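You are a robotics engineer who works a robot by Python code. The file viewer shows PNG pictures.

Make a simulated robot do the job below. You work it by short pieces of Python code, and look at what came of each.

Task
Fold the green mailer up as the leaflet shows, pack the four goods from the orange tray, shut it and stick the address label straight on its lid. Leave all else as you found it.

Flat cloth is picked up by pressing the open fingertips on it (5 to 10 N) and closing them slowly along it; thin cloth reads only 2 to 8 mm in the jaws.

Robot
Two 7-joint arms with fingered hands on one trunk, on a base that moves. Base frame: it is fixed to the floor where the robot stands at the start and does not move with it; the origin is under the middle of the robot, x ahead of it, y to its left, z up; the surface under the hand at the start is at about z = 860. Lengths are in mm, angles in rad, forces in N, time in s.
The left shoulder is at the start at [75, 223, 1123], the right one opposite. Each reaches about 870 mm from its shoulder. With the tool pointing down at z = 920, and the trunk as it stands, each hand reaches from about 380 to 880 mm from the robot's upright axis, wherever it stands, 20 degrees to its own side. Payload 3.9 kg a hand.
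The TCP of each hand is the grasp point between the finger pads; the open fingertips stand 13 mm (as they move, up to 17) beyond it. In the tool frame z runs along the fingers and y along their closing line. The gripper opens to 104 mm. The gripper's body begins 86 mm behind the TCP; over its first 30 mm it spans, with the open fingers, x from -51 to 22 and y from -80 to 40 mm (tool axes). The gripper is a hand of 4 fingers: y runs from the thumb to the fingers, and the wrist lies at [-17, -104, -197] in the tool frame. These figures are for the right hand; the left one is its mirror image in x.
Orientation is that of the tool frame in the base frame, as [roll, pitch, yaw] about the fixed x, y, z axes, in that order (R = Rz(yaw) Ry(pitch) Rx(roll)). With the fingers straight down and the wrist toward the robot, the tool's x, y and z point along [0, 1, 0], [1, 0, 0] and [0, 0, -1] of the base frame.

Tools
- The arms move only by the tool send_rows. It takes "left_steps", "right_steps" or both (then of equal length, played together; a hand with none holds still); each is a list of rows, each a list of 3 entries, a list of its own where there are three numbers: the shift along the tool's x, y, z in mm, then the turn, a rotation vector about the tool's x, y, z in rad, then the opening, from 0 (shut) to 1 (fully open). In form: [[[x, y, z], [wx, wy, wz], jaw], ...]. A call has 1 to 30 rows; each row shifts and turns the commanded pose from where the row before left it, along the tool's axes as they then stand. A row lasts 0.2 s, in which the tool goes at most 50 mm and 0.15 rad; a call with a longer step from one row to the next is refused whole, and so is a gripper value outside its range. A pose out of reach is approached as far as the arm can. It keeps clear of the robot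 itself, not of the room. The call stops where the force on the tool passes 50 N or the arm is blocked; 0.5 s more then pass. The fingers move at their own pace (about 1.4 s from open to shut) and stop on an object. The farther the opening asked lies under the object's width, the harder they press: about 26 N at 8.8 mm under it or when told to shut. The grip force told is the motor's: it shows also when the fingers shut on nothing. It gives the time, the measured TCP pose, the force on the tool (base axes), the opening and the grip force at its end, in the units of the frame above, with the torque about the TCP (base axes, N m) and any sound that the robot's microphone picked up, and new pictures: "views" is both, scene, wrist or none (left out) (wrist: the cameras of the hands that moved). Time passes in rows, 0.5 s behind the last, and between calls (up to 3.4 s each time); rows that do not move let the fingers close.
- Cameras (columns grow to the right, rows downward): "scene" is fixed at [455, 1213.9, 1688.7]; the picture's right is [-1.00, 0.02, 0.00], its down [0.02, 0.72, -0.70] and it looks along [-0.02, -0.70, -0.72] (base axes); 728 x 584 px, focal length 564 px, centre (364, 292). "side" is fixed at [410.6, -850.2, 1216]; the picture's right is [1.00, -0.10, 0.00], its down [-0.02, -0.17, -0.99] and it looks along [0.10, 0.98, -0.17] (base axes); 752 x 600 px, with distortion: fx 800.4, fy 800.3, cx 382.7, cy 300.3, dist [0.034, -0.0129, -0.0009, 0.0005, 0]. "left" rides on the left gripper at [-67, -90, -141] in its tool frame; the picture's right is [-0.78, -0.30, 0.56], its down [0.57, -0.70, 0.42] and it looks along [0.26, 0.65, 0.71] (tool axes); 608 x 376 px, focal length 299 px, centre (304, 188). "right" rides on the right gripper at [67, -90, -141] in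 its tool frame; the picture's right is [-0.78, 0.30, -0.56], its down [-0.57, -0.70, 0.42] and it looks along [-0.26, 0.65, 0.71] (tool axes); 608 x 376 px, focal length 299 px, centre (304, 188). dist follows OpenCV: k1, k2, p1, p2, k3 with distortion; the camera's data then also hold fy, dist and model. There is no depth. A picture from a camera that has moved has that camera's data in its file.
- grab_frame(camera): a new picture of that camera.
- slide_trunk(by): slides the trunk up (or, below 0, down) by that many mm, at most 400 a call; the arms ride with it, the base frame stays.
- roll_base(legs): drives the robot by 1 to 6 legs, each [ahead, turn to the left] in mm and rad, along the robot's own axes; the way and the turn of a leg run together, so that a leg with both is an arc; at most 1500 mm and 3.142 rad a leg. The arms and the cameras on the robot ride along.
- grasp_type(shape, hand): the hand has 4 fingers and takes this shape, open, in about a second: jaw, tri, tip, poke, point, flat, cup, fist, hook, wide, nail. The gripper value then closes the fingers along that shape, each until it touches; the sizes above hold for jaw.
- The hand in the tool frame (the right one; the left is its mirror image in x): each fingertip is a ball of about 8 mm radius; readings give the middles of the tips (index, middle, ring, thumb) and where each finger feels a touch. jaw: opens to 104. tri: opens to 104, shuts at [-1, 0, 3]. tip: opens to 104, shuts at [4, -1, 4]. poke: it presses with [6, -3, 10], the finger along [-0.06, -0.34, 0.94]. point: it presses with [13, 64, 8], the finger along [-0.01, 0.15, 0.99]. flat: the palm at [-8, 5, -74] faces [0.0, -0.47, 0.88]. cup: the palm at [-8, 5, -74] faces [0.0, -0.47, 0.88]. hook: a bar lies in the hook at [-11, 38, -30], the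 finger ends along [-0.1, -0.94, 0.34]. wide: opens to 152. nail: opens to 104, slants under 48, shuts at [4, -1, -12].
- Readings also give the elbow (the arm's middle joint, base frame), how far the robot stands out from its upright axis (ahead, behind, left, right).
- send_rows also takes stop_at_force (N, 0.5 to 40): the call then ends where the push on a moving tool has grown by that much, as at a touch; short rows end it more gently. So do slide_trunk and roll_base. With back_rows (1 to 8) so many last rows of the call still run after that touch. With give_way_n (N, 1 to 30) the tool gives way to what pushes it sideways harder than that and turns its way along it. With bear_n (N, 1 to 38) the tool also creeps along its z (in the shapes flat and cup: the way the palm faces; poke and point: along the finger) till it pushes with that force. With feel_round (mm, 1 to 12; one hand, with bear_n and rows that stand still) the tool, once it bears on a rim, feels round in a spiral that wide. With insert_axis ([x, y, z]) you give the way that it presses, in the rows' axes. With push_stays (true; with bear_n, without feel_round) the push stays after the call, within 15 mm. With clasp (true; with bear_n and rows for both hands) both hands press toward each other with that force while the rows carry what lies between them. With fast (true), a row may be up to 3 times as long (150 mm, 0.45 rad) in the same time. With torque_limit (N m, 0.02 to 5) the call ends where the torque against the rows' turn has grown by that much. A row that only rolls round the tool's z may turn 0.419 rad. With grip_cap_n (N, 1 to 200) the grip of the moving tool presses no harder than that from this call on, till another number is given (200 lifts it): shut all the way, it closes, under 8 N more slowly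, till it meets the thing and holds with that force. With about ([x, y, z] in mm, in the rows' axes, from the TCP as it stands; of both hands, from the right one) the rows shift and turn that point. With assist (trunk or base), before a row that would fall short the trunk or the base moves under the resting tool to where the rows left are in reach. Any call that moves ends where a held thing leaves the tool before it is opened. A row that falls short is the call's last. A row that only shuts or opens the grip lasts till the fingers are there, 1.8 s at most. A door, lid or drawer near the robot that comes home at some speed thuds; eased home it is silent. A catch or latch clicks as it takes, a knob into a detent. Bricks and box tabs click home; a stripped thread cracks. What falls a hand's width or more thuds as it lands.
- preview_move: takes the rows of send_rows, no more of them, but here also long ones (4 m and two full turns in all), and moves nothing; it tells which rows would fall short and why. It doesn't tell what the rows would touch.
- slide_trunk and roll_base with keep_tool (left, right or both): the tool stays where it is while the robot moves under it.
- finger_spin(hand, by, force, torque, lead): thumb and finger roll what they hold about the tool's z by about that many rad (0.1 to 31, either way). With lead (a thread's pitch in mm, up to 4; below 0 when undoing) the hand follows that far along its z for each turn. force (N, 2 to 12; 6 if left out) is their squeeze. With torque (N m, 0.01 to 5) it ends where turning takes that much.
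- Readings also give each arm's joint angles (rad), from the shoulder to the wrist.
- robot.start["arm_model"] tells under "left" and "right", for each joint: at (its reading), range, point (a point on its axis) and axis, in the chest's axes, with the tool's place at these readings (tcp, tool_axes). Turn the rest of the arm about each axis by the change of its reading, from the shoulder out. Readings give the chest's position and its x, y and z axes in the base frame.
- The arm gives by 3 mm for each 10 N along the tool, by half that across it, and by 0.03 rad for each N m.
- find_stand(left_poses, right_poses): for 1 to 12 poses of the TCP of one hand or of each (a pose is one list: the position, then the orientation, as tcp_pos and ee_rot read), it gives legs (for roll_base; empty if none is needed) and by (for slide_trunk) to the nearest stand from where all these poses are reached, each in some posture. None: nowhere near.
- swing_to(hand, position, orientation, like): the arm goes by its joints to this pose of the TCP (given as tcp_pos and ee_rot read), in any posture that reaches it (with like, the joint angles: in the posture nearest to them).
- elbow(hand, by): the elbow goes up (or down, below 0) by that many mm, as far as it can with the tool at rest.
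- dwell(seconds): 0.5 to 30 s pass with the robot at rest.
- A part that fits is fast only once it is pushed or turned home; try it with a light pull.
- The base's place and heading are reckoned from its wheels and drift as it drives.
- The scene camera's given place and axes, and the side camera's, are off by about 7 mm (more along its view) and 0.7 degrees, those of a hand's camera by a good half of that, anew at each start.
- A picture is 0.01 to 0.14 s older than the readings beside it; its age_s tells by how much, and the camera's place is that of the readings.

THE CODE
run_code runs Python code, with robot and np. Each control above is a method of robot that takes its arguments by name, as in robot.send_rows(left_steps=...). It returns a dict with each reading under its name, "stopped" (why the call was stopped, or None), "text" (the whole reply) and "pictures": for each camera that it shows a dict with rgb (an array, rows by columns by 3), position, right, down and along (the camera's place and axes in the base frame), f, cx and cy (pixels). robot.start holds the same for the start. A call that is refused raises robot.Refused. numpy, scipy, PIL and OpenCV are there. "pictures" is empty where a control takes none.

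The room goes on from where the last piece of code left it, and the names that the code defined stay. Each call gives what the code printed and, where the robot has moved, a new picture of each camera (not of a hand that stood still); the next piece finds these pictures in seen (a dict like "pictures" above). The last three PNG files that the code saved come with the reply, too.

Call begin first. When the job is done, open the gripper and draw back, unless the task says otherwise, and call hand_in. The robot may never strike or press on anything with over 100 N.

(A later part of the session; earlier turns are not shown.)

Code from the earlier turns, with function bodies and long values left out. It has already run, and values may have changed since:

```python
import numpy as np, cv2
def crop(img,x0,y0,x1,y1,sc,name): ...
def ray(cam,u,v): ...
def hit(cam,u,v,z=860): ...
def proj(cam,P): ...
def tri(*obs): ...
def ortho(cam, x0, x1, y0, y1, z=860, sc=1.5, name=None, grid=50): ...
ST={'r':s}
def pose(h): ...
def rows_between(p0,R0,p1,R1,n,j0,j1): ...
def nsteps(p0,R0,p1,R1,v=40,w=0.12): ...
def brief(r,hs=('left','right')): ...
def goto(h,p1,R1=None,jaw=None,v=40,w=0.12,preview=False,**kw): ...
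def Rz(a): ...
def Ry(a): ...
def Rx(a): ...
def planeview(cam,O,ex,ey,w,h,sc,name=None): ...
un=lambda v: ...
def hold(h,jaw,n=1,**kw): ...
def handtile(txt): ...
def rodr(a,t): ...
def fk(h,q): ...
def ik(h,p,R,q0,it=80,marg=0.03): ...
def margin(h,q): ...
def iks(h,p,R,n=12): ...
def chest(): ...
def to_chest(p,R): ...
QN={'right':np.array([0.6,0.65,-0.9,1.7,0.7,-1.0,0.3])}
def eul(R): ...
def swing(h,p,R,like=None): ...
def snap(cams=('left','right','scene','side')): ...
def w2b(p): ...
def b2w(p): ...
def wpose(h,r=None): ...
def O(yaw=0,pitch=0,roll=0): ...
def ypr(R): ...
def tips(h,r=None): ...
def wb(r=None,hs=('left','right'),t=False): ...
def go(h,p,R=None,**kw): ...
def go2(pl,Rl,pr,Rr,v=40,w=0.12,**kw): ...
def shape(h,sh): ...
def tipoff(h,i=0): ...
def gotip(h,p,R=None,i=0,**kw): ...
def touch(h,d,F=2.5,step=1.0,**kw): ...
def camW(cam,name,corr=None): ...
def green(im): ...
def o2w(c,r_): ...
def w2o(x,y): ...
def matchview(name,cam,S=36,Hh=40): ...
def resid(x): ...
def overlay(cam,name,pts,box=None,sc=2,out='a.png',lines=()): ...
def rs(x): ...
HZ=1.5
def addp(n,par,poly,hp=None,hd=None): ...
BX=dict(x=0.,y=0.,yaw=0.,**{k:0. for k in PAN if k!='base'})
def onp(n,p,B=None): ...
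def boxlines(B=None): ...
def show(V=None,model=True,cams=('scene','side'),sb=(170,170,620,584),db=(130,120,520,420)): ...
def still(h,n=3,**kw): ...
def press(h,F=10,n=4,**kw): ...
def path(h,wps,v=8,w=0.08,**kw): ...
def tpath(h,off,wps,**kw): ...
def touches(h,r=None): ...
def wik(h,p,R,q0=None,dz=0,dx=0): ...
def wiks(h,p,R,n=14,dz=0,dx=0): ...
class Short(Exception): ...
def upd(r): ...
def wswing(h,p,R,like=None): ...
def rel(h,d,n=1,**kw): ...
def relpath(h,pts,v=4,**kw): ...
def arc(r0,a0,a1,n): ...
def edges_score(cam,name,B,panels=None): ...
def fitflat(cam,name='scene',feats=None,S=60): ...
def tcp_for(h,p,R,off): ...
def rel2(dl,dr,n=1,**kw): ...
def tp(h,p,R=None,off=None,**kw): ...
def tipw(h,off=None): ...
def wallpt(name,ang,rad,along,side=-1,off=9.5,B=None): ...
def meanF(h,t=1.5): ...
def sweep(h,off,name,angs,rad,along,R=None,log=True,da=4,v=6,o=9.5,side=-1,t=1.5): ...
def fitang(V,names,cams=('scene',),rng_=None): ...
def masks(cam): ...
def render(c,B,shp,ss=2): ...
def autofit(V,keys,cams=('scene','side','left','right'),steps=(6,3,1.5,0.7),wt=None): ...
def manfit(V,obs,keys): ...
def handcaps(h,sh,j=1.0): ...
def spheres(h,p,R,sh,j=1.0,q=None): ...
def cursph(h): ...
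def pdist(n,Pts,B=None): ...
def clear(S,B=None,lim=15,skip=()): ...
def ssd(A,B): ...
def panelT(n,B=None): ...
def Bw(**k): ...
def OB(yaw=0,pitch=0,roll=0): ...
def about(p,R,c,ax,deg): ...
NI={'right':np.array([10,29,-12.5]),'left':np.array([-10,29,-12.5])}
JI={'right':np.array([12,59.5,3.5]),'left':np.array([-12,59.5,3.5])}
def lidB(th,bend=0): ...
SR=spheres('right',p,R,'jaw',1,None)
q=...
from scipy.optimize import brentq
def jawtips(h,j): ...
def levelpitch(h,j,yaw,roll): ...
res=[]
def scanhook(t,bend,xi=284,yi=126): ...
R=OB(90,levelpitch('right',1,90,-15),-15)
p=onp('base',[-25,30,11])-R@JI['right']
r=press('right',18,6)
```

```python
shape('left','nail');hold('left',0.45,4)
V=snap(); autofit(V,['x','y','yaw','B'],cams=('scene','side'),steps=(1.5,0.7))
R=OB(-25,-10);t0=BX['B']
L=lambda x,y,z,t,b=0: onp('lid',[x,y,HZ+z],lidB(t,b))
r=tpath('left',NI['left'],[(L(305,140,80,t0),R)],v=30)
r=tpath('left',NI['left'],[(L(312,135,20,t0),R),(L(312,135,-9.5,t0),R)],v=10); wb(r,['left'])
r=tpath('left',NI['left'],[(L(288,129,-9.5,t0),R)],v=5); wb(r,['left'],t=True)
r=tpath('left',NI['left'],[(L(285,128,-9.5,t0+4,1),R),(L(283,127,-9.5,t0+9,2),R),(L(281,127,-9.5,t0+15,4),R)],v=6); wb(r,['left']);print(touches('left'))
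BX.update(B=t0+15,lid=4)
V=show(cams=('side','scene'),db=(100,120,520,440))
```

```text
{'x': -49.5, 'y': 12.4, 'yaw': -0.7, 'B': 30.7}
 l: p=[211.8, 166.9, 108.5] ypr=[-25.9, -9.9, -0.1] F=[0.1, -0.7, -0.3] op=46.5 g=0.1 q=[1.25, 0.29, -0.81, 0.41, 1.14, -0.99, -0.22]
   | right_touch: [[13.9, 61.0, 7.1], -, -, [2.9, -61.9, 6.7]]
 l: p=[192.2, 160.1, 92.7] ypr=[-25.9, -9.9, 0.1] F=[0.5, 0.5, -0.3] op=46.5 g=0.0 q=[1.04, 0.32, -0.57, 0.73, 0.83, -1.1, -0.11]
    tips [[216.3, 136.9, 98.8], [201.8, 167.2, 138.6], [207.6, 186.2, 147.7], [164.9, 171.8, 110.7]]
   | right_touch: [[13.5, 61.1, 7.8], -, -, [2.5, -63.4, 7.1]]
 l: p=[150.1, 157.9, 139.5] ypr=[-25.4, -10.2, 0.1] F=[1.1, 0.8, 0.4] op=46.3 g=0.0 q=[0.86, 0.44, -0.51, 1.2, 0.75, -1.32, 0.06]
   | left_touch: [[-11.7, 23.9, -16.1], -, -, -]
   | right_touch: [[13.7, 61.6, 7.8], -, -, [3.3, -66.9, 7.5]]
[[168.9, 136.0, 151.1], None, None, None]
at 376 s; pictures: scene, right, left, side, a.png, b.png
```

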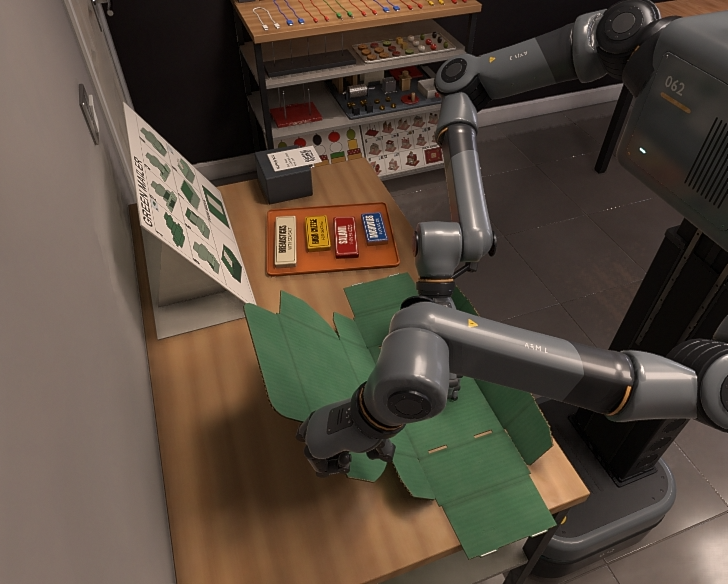

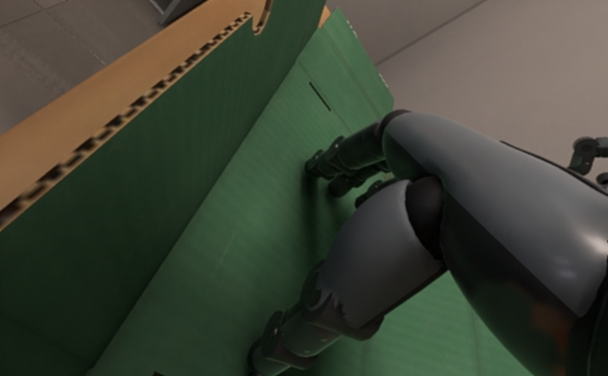

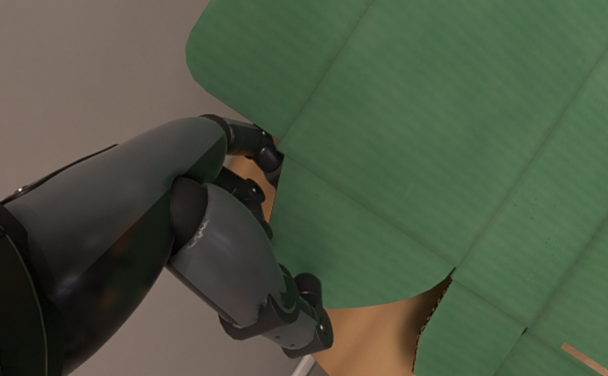

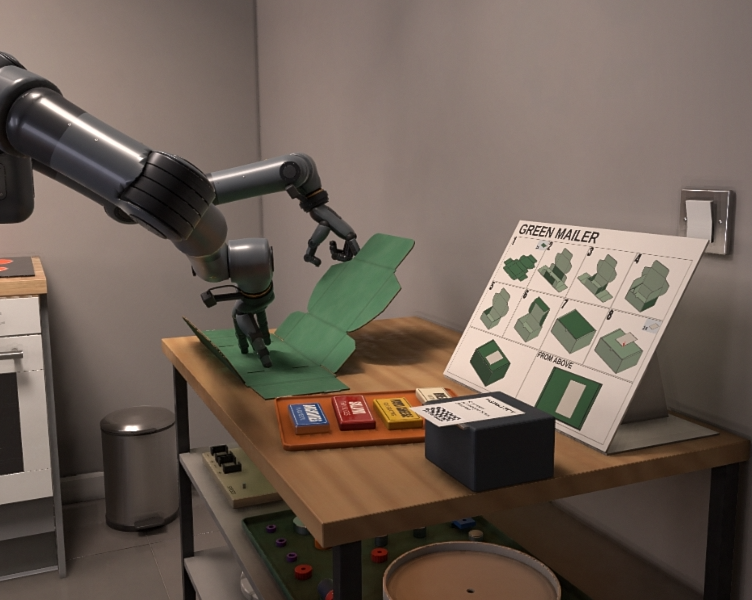

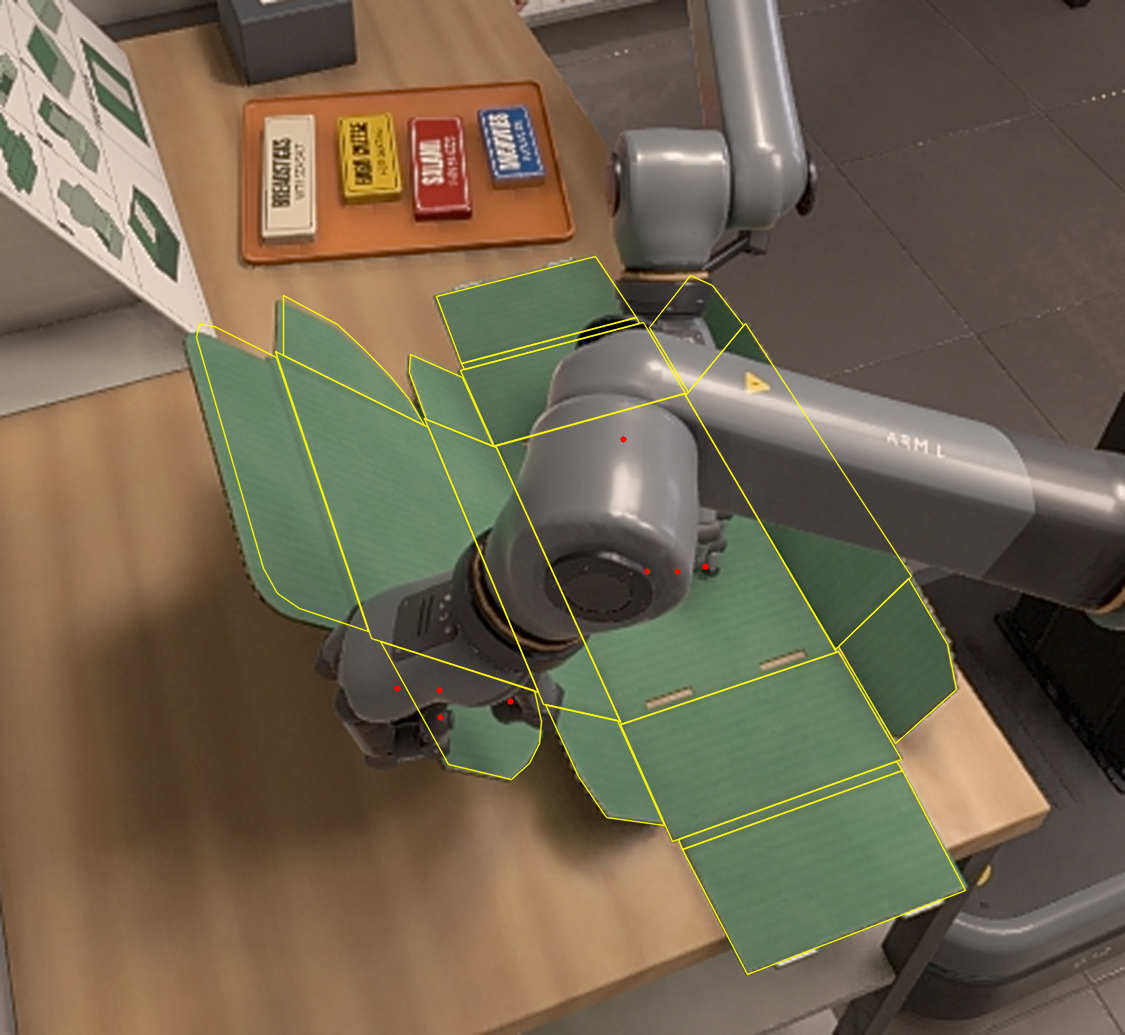

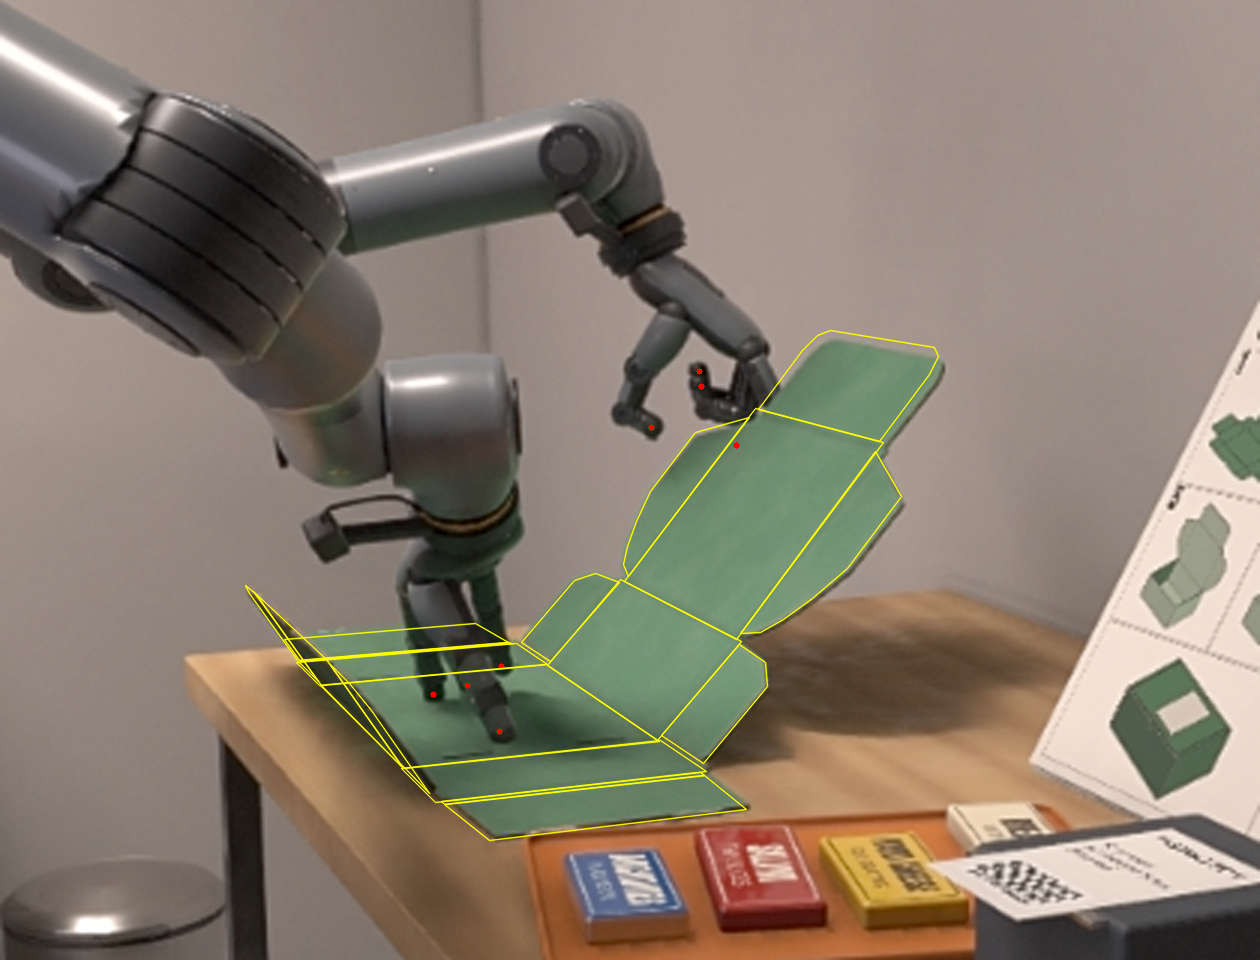

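```python
SR=cursph('right');q=ST['r']['left_joint angles']
def hookpose(t,b=9):
    f=np.clip((t-46)/84,0,1);return L(279,127,-9.5,t,b),OB(-25-10*f,-10-10*f)
for t in (60,75,90,100,110):
    pt,R=hookpose(t);p=pt-R@NI['left'];q,e=wik('left',p,R,q);S=spheres('left',p,R,'nail',.45,q)
    print(t,round(e,3),np.round(q,2),round(ssd(S,SR)),clear(SR,lidB(t,9),25,skip=('base','oR','F')),clear(S,lidB(t,9),10))
r=tpath('left',NI['left'],[hookpose(t,min(9,4+(t-46)/3)) for t in np.arange(50,96,3)],v=14); wb(r);print(touches('left'))
BX.update(B=95,lid=9)
V=snap(); autofit(V,['x','y','yaw','B','lid'],cams=('scene','side'),steps=(3,1.5,0.7))
V=show(V,cams=('side',),db=(100,120,520,440))
```

```text
60 0.001 [ 0.75  0.52 -0.46  1.51  0.76 -1.5   0.13] 196 {'table': -1} {'tuck': (6, [133, 136, 251, 17]), 'dL': (0, [122, 137, 181, 8])}
75 0.0 [ 0.67  0.57 -0.42  1.74  0.79 -1.63  0.18] 180 {'table': -1} {'tuck': (8, [85, 135, 268, 17]), 'dL': (0, [72, 138, 199, 8])}
90 0.0 [ 0.56  0.6  -0.39  1.94  0.81 -1.72  0.22] 156 {'table': -1} {'dL': (0, [20, 139, 203, 8])}
100 0.0 [ 0.49  0.62 -0.38  2.06  0.81 -1.77  0.24] 140 {'lid': (8, [-95, -114, 192, 58]), 'tuck': (10, [-95, -114, 192, 58]), 'dR': (6, [-95, -114, 192, 58]), 'table': -1} {'dL': (0, [-15, 139, 198, 8])}
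110 0.0 [ 0.4   0.64 -0.38  2.16  0.81 -1.79  0.25] 126 {'lid': (-28, [-95, -114, 192, 58]), 'tuck': (-24, [-95, -114, 192, 58]), 'dR': (-32, [-95, -114, 192, 58]), 'table': -1} {'dL': (0, [-49, 139, 187, 8])}
 l: p=[-17.8, 164.1, 197.8] ypr=[-31.7, -15.5, -0.2] F=[0.1, -0.3, 0.4] op=46.4 g=0.0 q=[0.52, 0.61, -0.38, 2.0, 0.81, -1.74, 0.23]
 r: p=[-61.5, -15.0, 11.9] ypr=[88.8, 1.4, -15.0] F=[-3.9, -1.5, 18.6] op=95.5 g=0.1 q=[0.8, 0.88, -1.37, 1.91, 0.94, -0.55, -0.34]
   | left_touch: [[-14.4, 26.5, -4.2], -, -, -]
   | right_touch: [[14.2, 60.4, 8.6], -, -, [4.8, -67.9, 6.7]]
[[-2.7, 137.8, 194.8], None, None, None]
{'x': -49.5, 'y': 15.4, 'yaw': -0.7, 'B': 95.0, 'lid': 7.5}
at 380 s; pictures: scene, left, side, b.png
```

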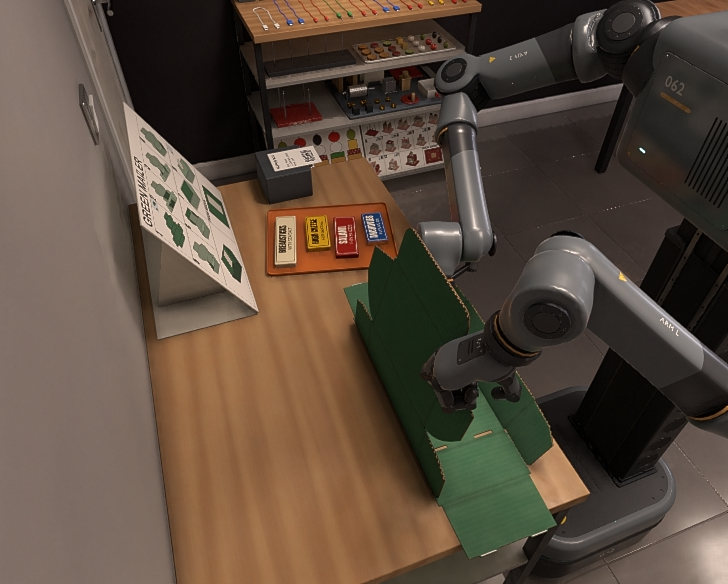

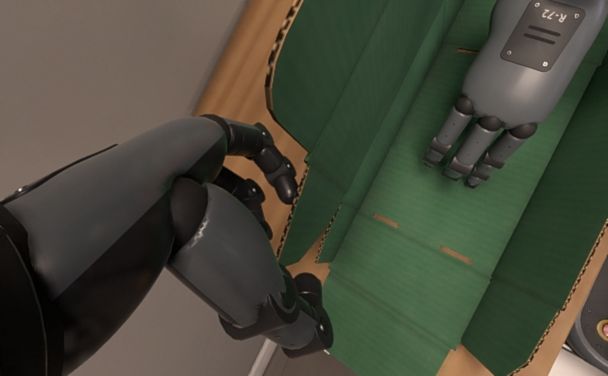

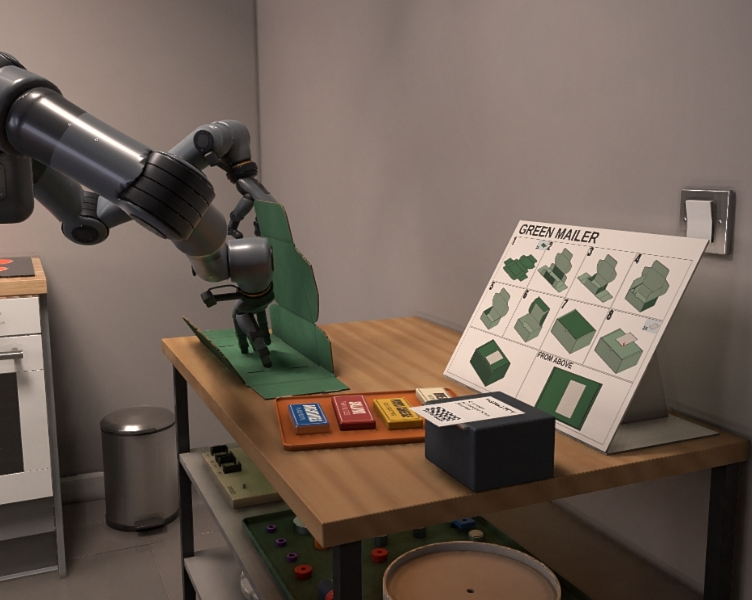

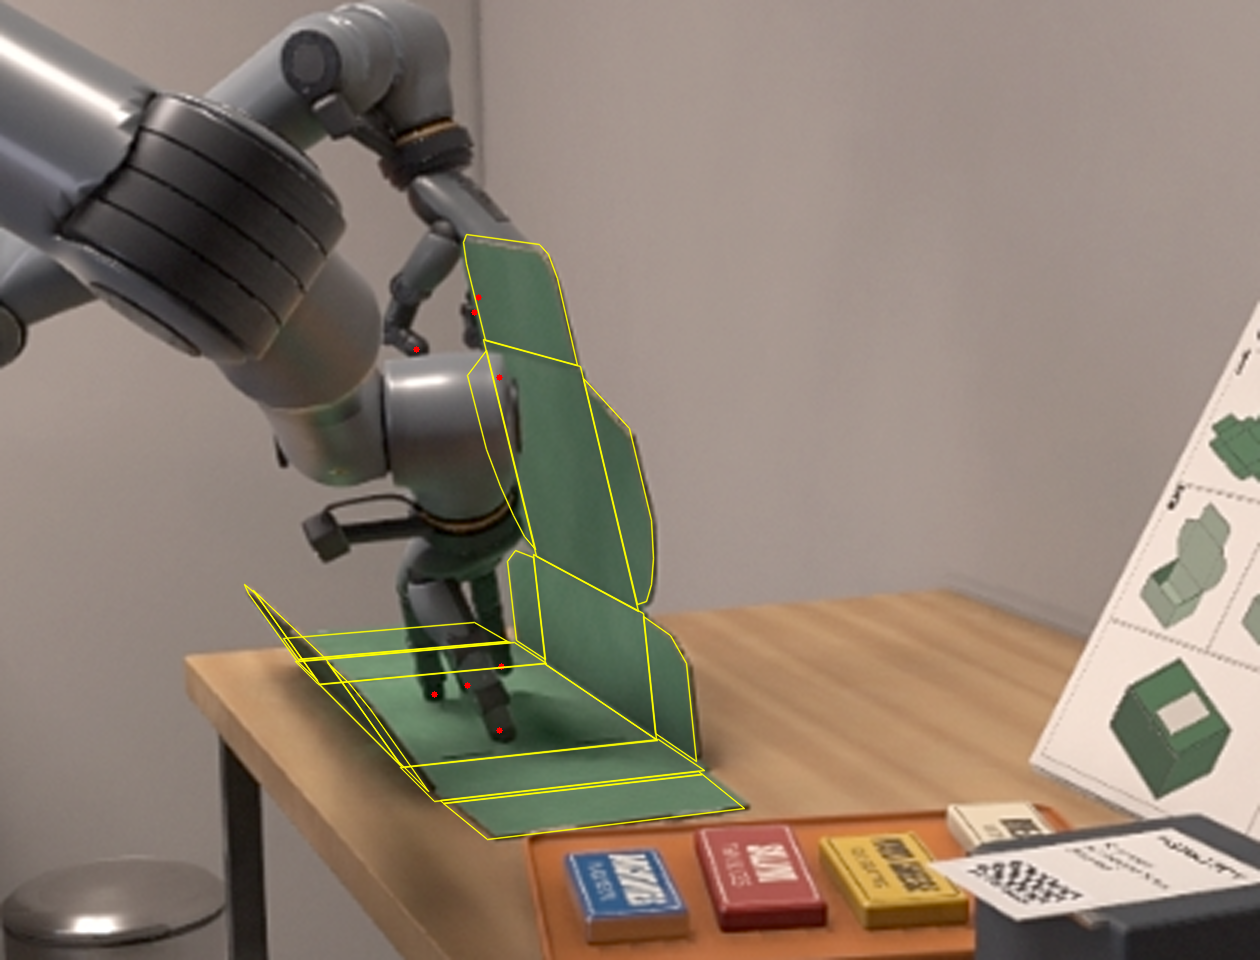

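```python
r=tpath('left',NI['left'],[hookpose(t,max(0,9*(t-64)/31)) for t in np.arange(91,61,-4)],v=14); wb(r,['left'])
R=OB(15,2.5);p=onp('base',[2,-235,13])
q,e=wik('right',p,R,[0.3,0.9,-0.9,2.0,0.4,-0.8,0.9]);S=spheres('right',p,R,'jaw',1,q)
print(np.round(q,2),e,[clear(S,lidB(t,9),25,skip=('base','oR','sR','iR')) for t in (110,120,130,135)])
rel('right',[0,0,20],3)
p1,R1=wpose('right')
r=path('right',[(p1+[0,-20,70],OB(85,2,-5)),(p+[0,40,90],OB(50,2)),(p+[0,0,70],R),(p+[0,0,10],R)],v=30)
r=touch('right',[0,0,-14],F=3); r=press('right',22,6); wb(r,t=True)
V=snap(); BX.update(B=63,lid=0); autofit(V,['x','y','yaw','B','lid'],cams=('scene','side'),steps=(3,1.5,0.7))
```

```text
l: p=[105.0, 163.5, 169.4] ypr=[-27.9, -12.7, 0.2] F=[0.1, -0.7, -0.7] op=46.1 g=0.0 q=[0.78, 0.51, -0.47, 1.46, 0.77, -1.49, 0.1]
   | right_touch: [[14.0, 60.2, 8.0], -, -, [4.2, -68.5, 6.9]]
[ 0.15  1.07 -0.83  2.02  0.26 -0.77  0.93] 4.0323628669969e-06 [{'eBR': (8, [8, -192, 41, 10]), 'table': 1}, {'eBR': (8, [9, -192, 30, 10]), 'table': 1}, {'eBR': (8, [9, -192, 30, 10]), 'table': 1}, {'eBR': (9, [9, -192, 30, 10]), 'table': 1}]
 l: p=[104.1, 164.8, 168.8] ypr=[-27.9, -12.7, 0.2] F=[-0.7, -0.8, -0.1] op=46.1 g=0.1 q=[0.78, 0.51, -0.47, 1.46, 0.77, -1.49, 0.1]
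    tips [[127.6, 140.7, 173.3], [115.9, 170.4, 214.4], [122.7, 188.9, 223.7], [78.0, 177.0, 188.2]]
 r: p=[-49.7, -220.5, 11.7] ypr=[14.2, 2.6, -0.2] F=[-1.1, -0.9, 22.2] op=100.5 g=0.0 q=[0.28, 1.16, -1.0, 2.0, 0.21, -0.71, 1.09]
    tips [[0.9, -195.1, 10.4], [10.4, -216.0, 10.5], [16.8, -239.7, 14.4], [-109.4, -235.9, 8.1]]
   | left_mean force: [0.3, -0.03, -0.18]
   | right_mean force: [-0.65, -0.38, 17.49]
   | right_touch: [-, [-10.0, 62.0, 12.1], -, [0.5, -61.2, 6.5]]
{'x': -49.5, 'y': 13.1, 'yaw': -0.2, 'B': 63.0, 'lid': 0.0}
at 396 s; pictures: scene, right, left, side
```

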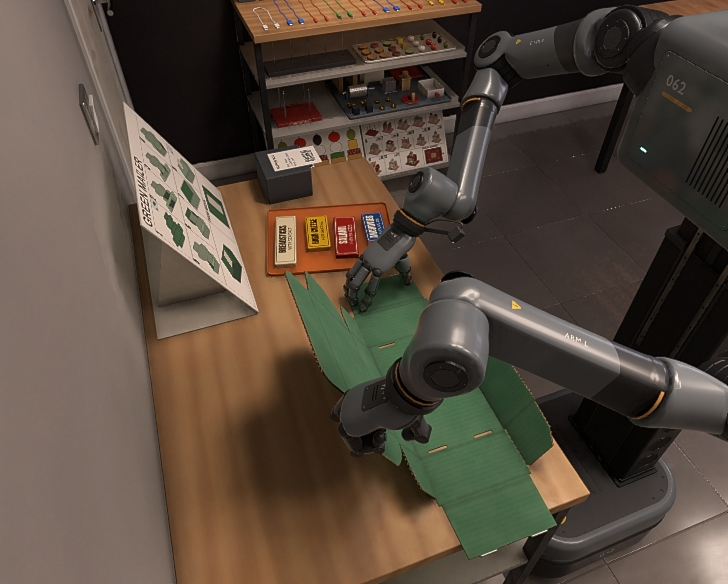

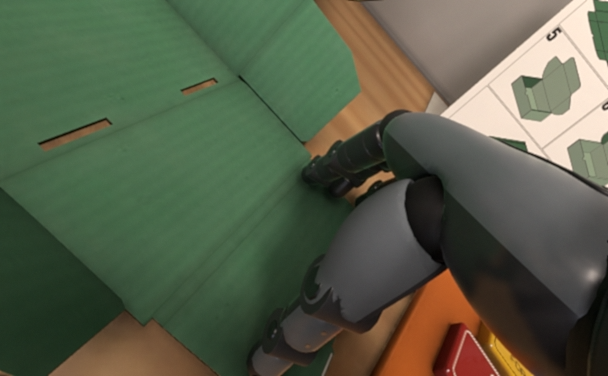

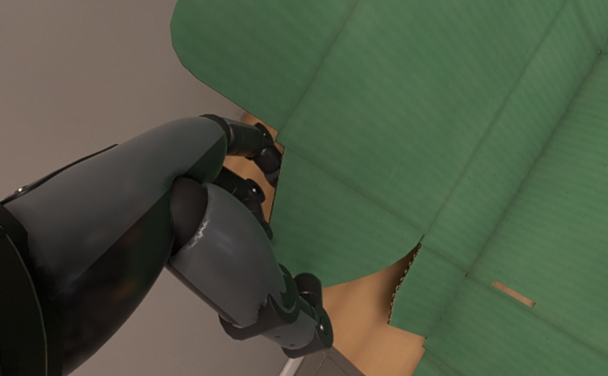

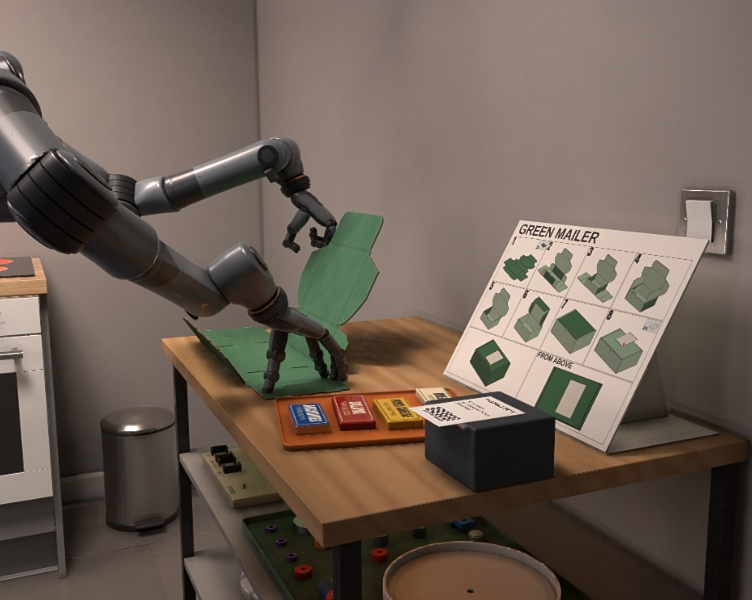

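```python
def hookpose(t,b=7.5):
    f=np.clip((t-46)/84,0,1);return L(277,127,-9.5,t,b),OB(-25-10*f,-10-6*f)
r=tpath('left',NI['left'],[hookpose(t,min(7.5,7.5*(t-63)/31)) for t in list(np.arange(66,118,3))+[118]],v=14); wb(r);print(touches('left'))
BX.update(B=118,lid=7.5); V1=snap()
r=tpath('left',NI['left'],[hookpose(t,max(0,7.5*(t-88)/30)) for t in np.arange(114,80,-4)],v=14); wb(r,['left'])
autofit(V1,['x','y','yaw','B','lid'],cams=('scene','side'),steps=(3,1.5,0.7)); show(V1,cams=('scene',))
V=snap(); BX.update(B=88,lid=0); autofit(V,['x','y','yaw','B','lid'],cams=('scene','side'),steps=(3,1.5,0.7))
V=show(V,cams=('side',),db=(100,120,520,440))
```

```text
l: p=[-91.9, 164.9, 169.9] ypr=[-33.8, -14.9, 0.4] F=[0.9, 0.0, 0.1] op=46.1 g=0.1 q=[0.29, 0.67, -0.38, 2.26, 0.76, -1.72, 0.25]
 r: p=[-50.0, -219.5, 12.1] ypr=[14.5, 2.3, -0.4] F=[-3.5, -3.4, 22.4] op=101.5 g=0.1 q=[0.28, 1.17, -1.0, 2.01, 0.22, -0.72, 1.08]
   | left_touch: [[-13.8, 25.5, -2.7], -, -, -]
   | right_touch: [-, [-9.5, 64.4, 12.1], -, [-0.1, -61.1, 7.5]]
[[-78.5, 139.3, 165.9], None, None, None]
 l: p=[44.9, 165.1, 191.6] ypr=[-29.5, -12.5, 0.0] F=[1.0, -0.0, 0.6] op=46.2 g=0.1 q=[0.64, 0.58, -0.41, 1.77, 0.79, -1.61, 0.18]
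   | right_touch: [-, [-9.7, 63.3, 12.3], -, [1.4, -63.7, 7.4]]
{'x': -51.0, 'y': 10.9, 'yaw': -0.6, 'B': 118.0, 'lid': 7.5}
{'x': -50.3, 'y': 13.9, 'yaw': -0.4, 'B': 82.0, 'lid': -2.2}
at 405 s; pictures: scene, left, side, a.png, b.png
```

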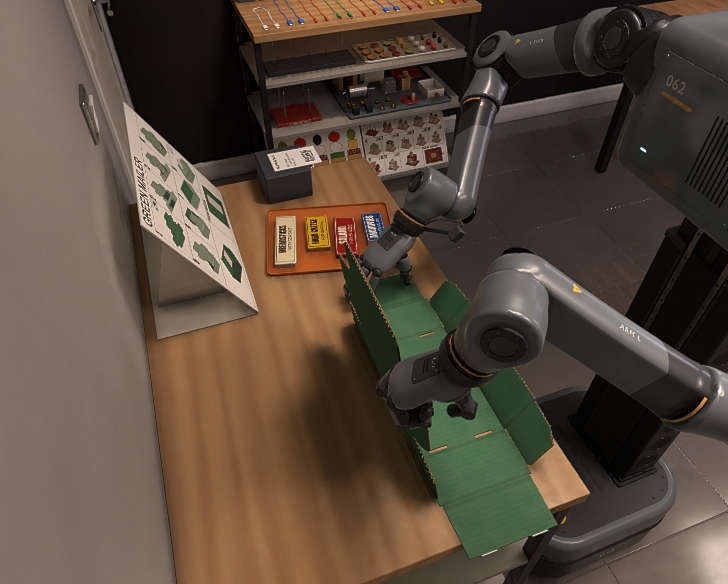

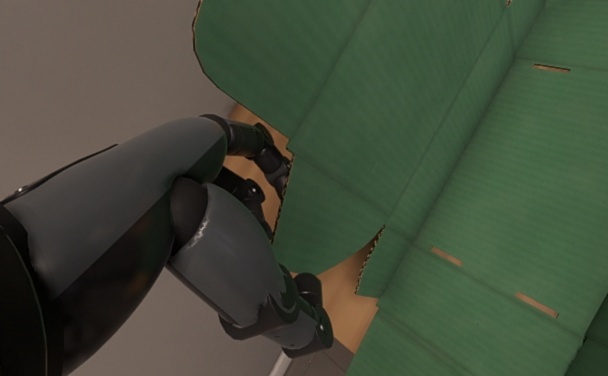

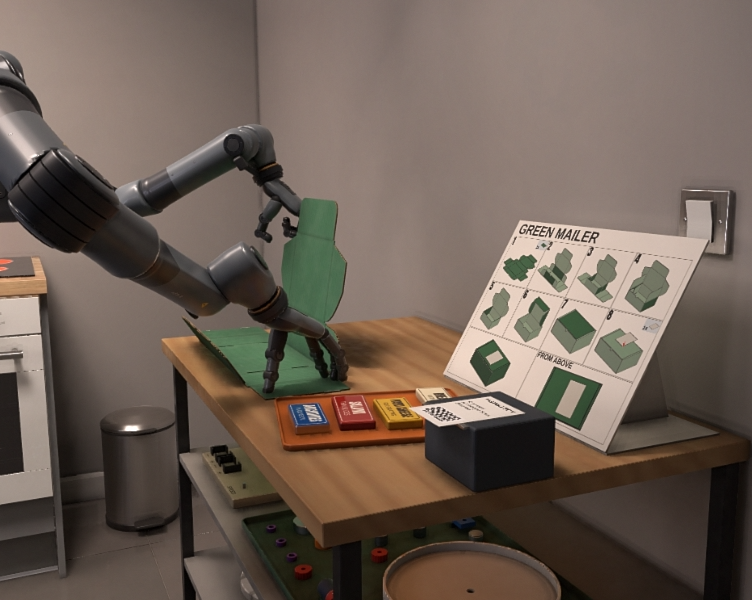

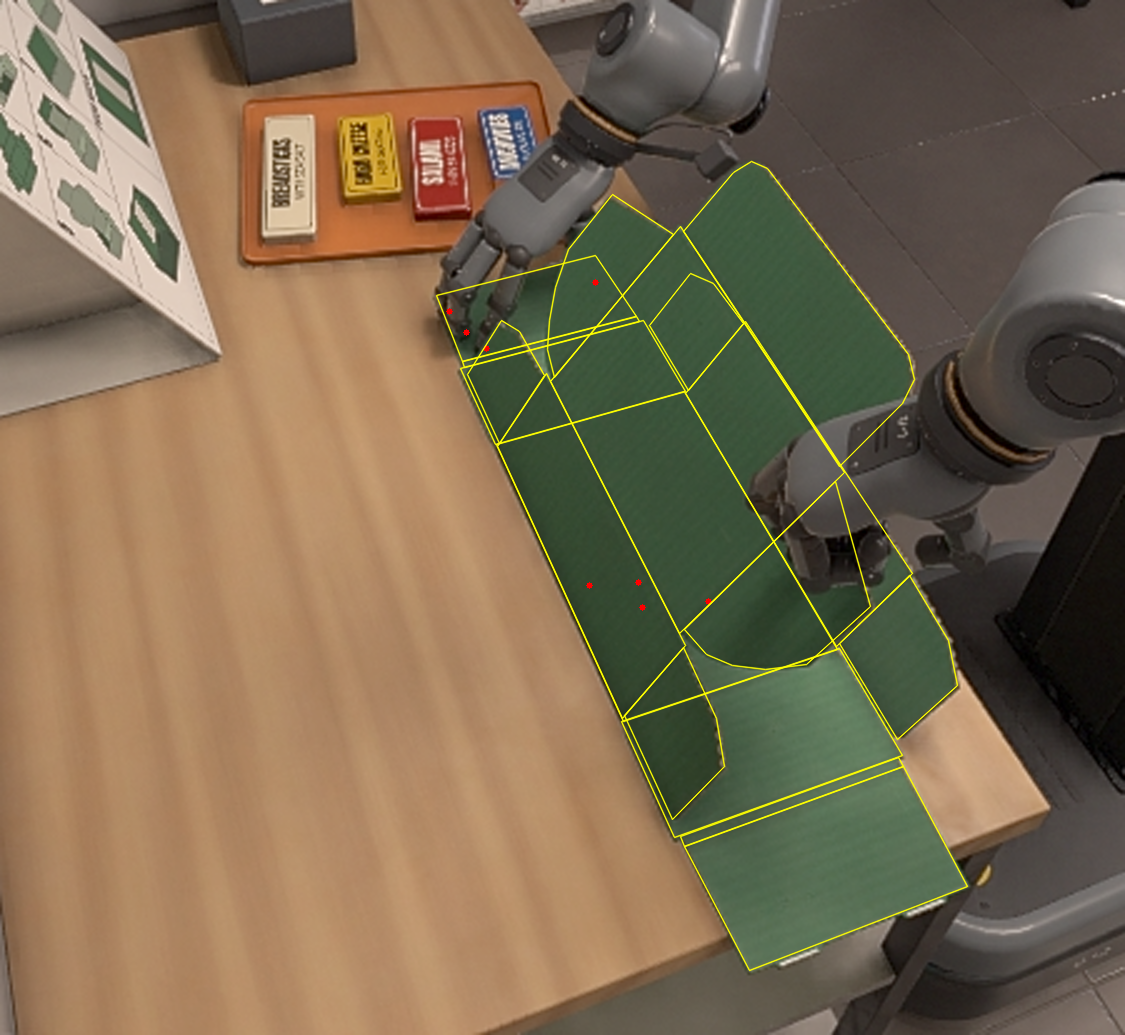

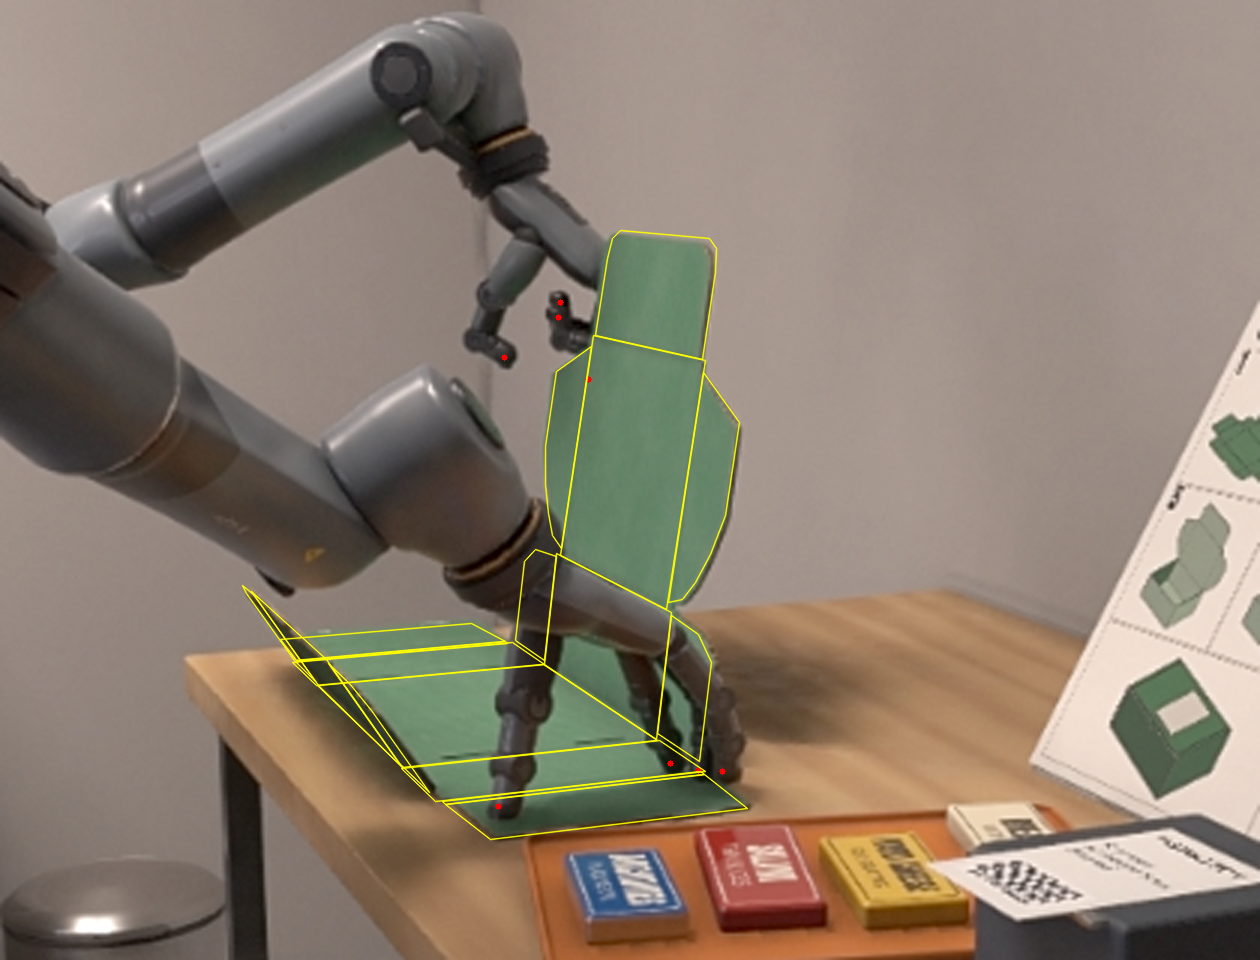

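```python
def overB(T):
    r=tpath('left',NI['left'],[hookpose(t,min(7.5,max(0,7.5*(t-82)/36))) for t in list(np.arange(85,T,3))+[T]],v=14); wb(r,['left']);print(touches('left'))
    r=tpath('left',NI['left'],[hookpose(t,max(0,7.5*(t-90)/40)) for t in np.arange(T-4,79,-4)],v=14); wb(r,['left'])
    V=snap(); BX.update(B=88,lid=0); autofit(V,['x','y','yaw','B','lid'],cams=('scene','side'),steps=(3,1.5,0.7))
    return V
V=overB(130)
V=show(V,cams=('side','hands'),db=(100,120,520,440))
```

```text
l: p=[-125.6, 167.2, 148.1] ypr=[-35.4, -15.8, -0.2] F=[-0.5, 0.6, 0.2] op=46.2 g=0.1 q=[0.18, 0.7, -0.4, 2.34, 0.73, -1.68, 0.24]
   | left_touch: [[-14.2, 26.0, -3.2], -, -, -]
   | right_touch: [-, [-10.4, 62.7, 12.0], -, [0.1, -59.9, 7.2]]
[[-112.7, 140.7, 144.1], None, None, None]
 l: p=[42.9, 164.8, 190.0] ypr=[-29.7, -12.8, 0.1] F=[0.5, 0.9, -0.2] op=46.8 g=0.0 q=[0.64, 0.58, -0.43, 1.77, 0.79, -1.61, 0.18]
   | right_touch: [-, [-9.6, 63.2, 12.1], -, [0.7, -62.9, 7.2]]
{'x': -50.3, 'y': 13.9, 'yaw': -0.4, 'B': 90.3, 'lid': -1.5}
at 413 s; pictures: scene, side, b.png, c.png
```

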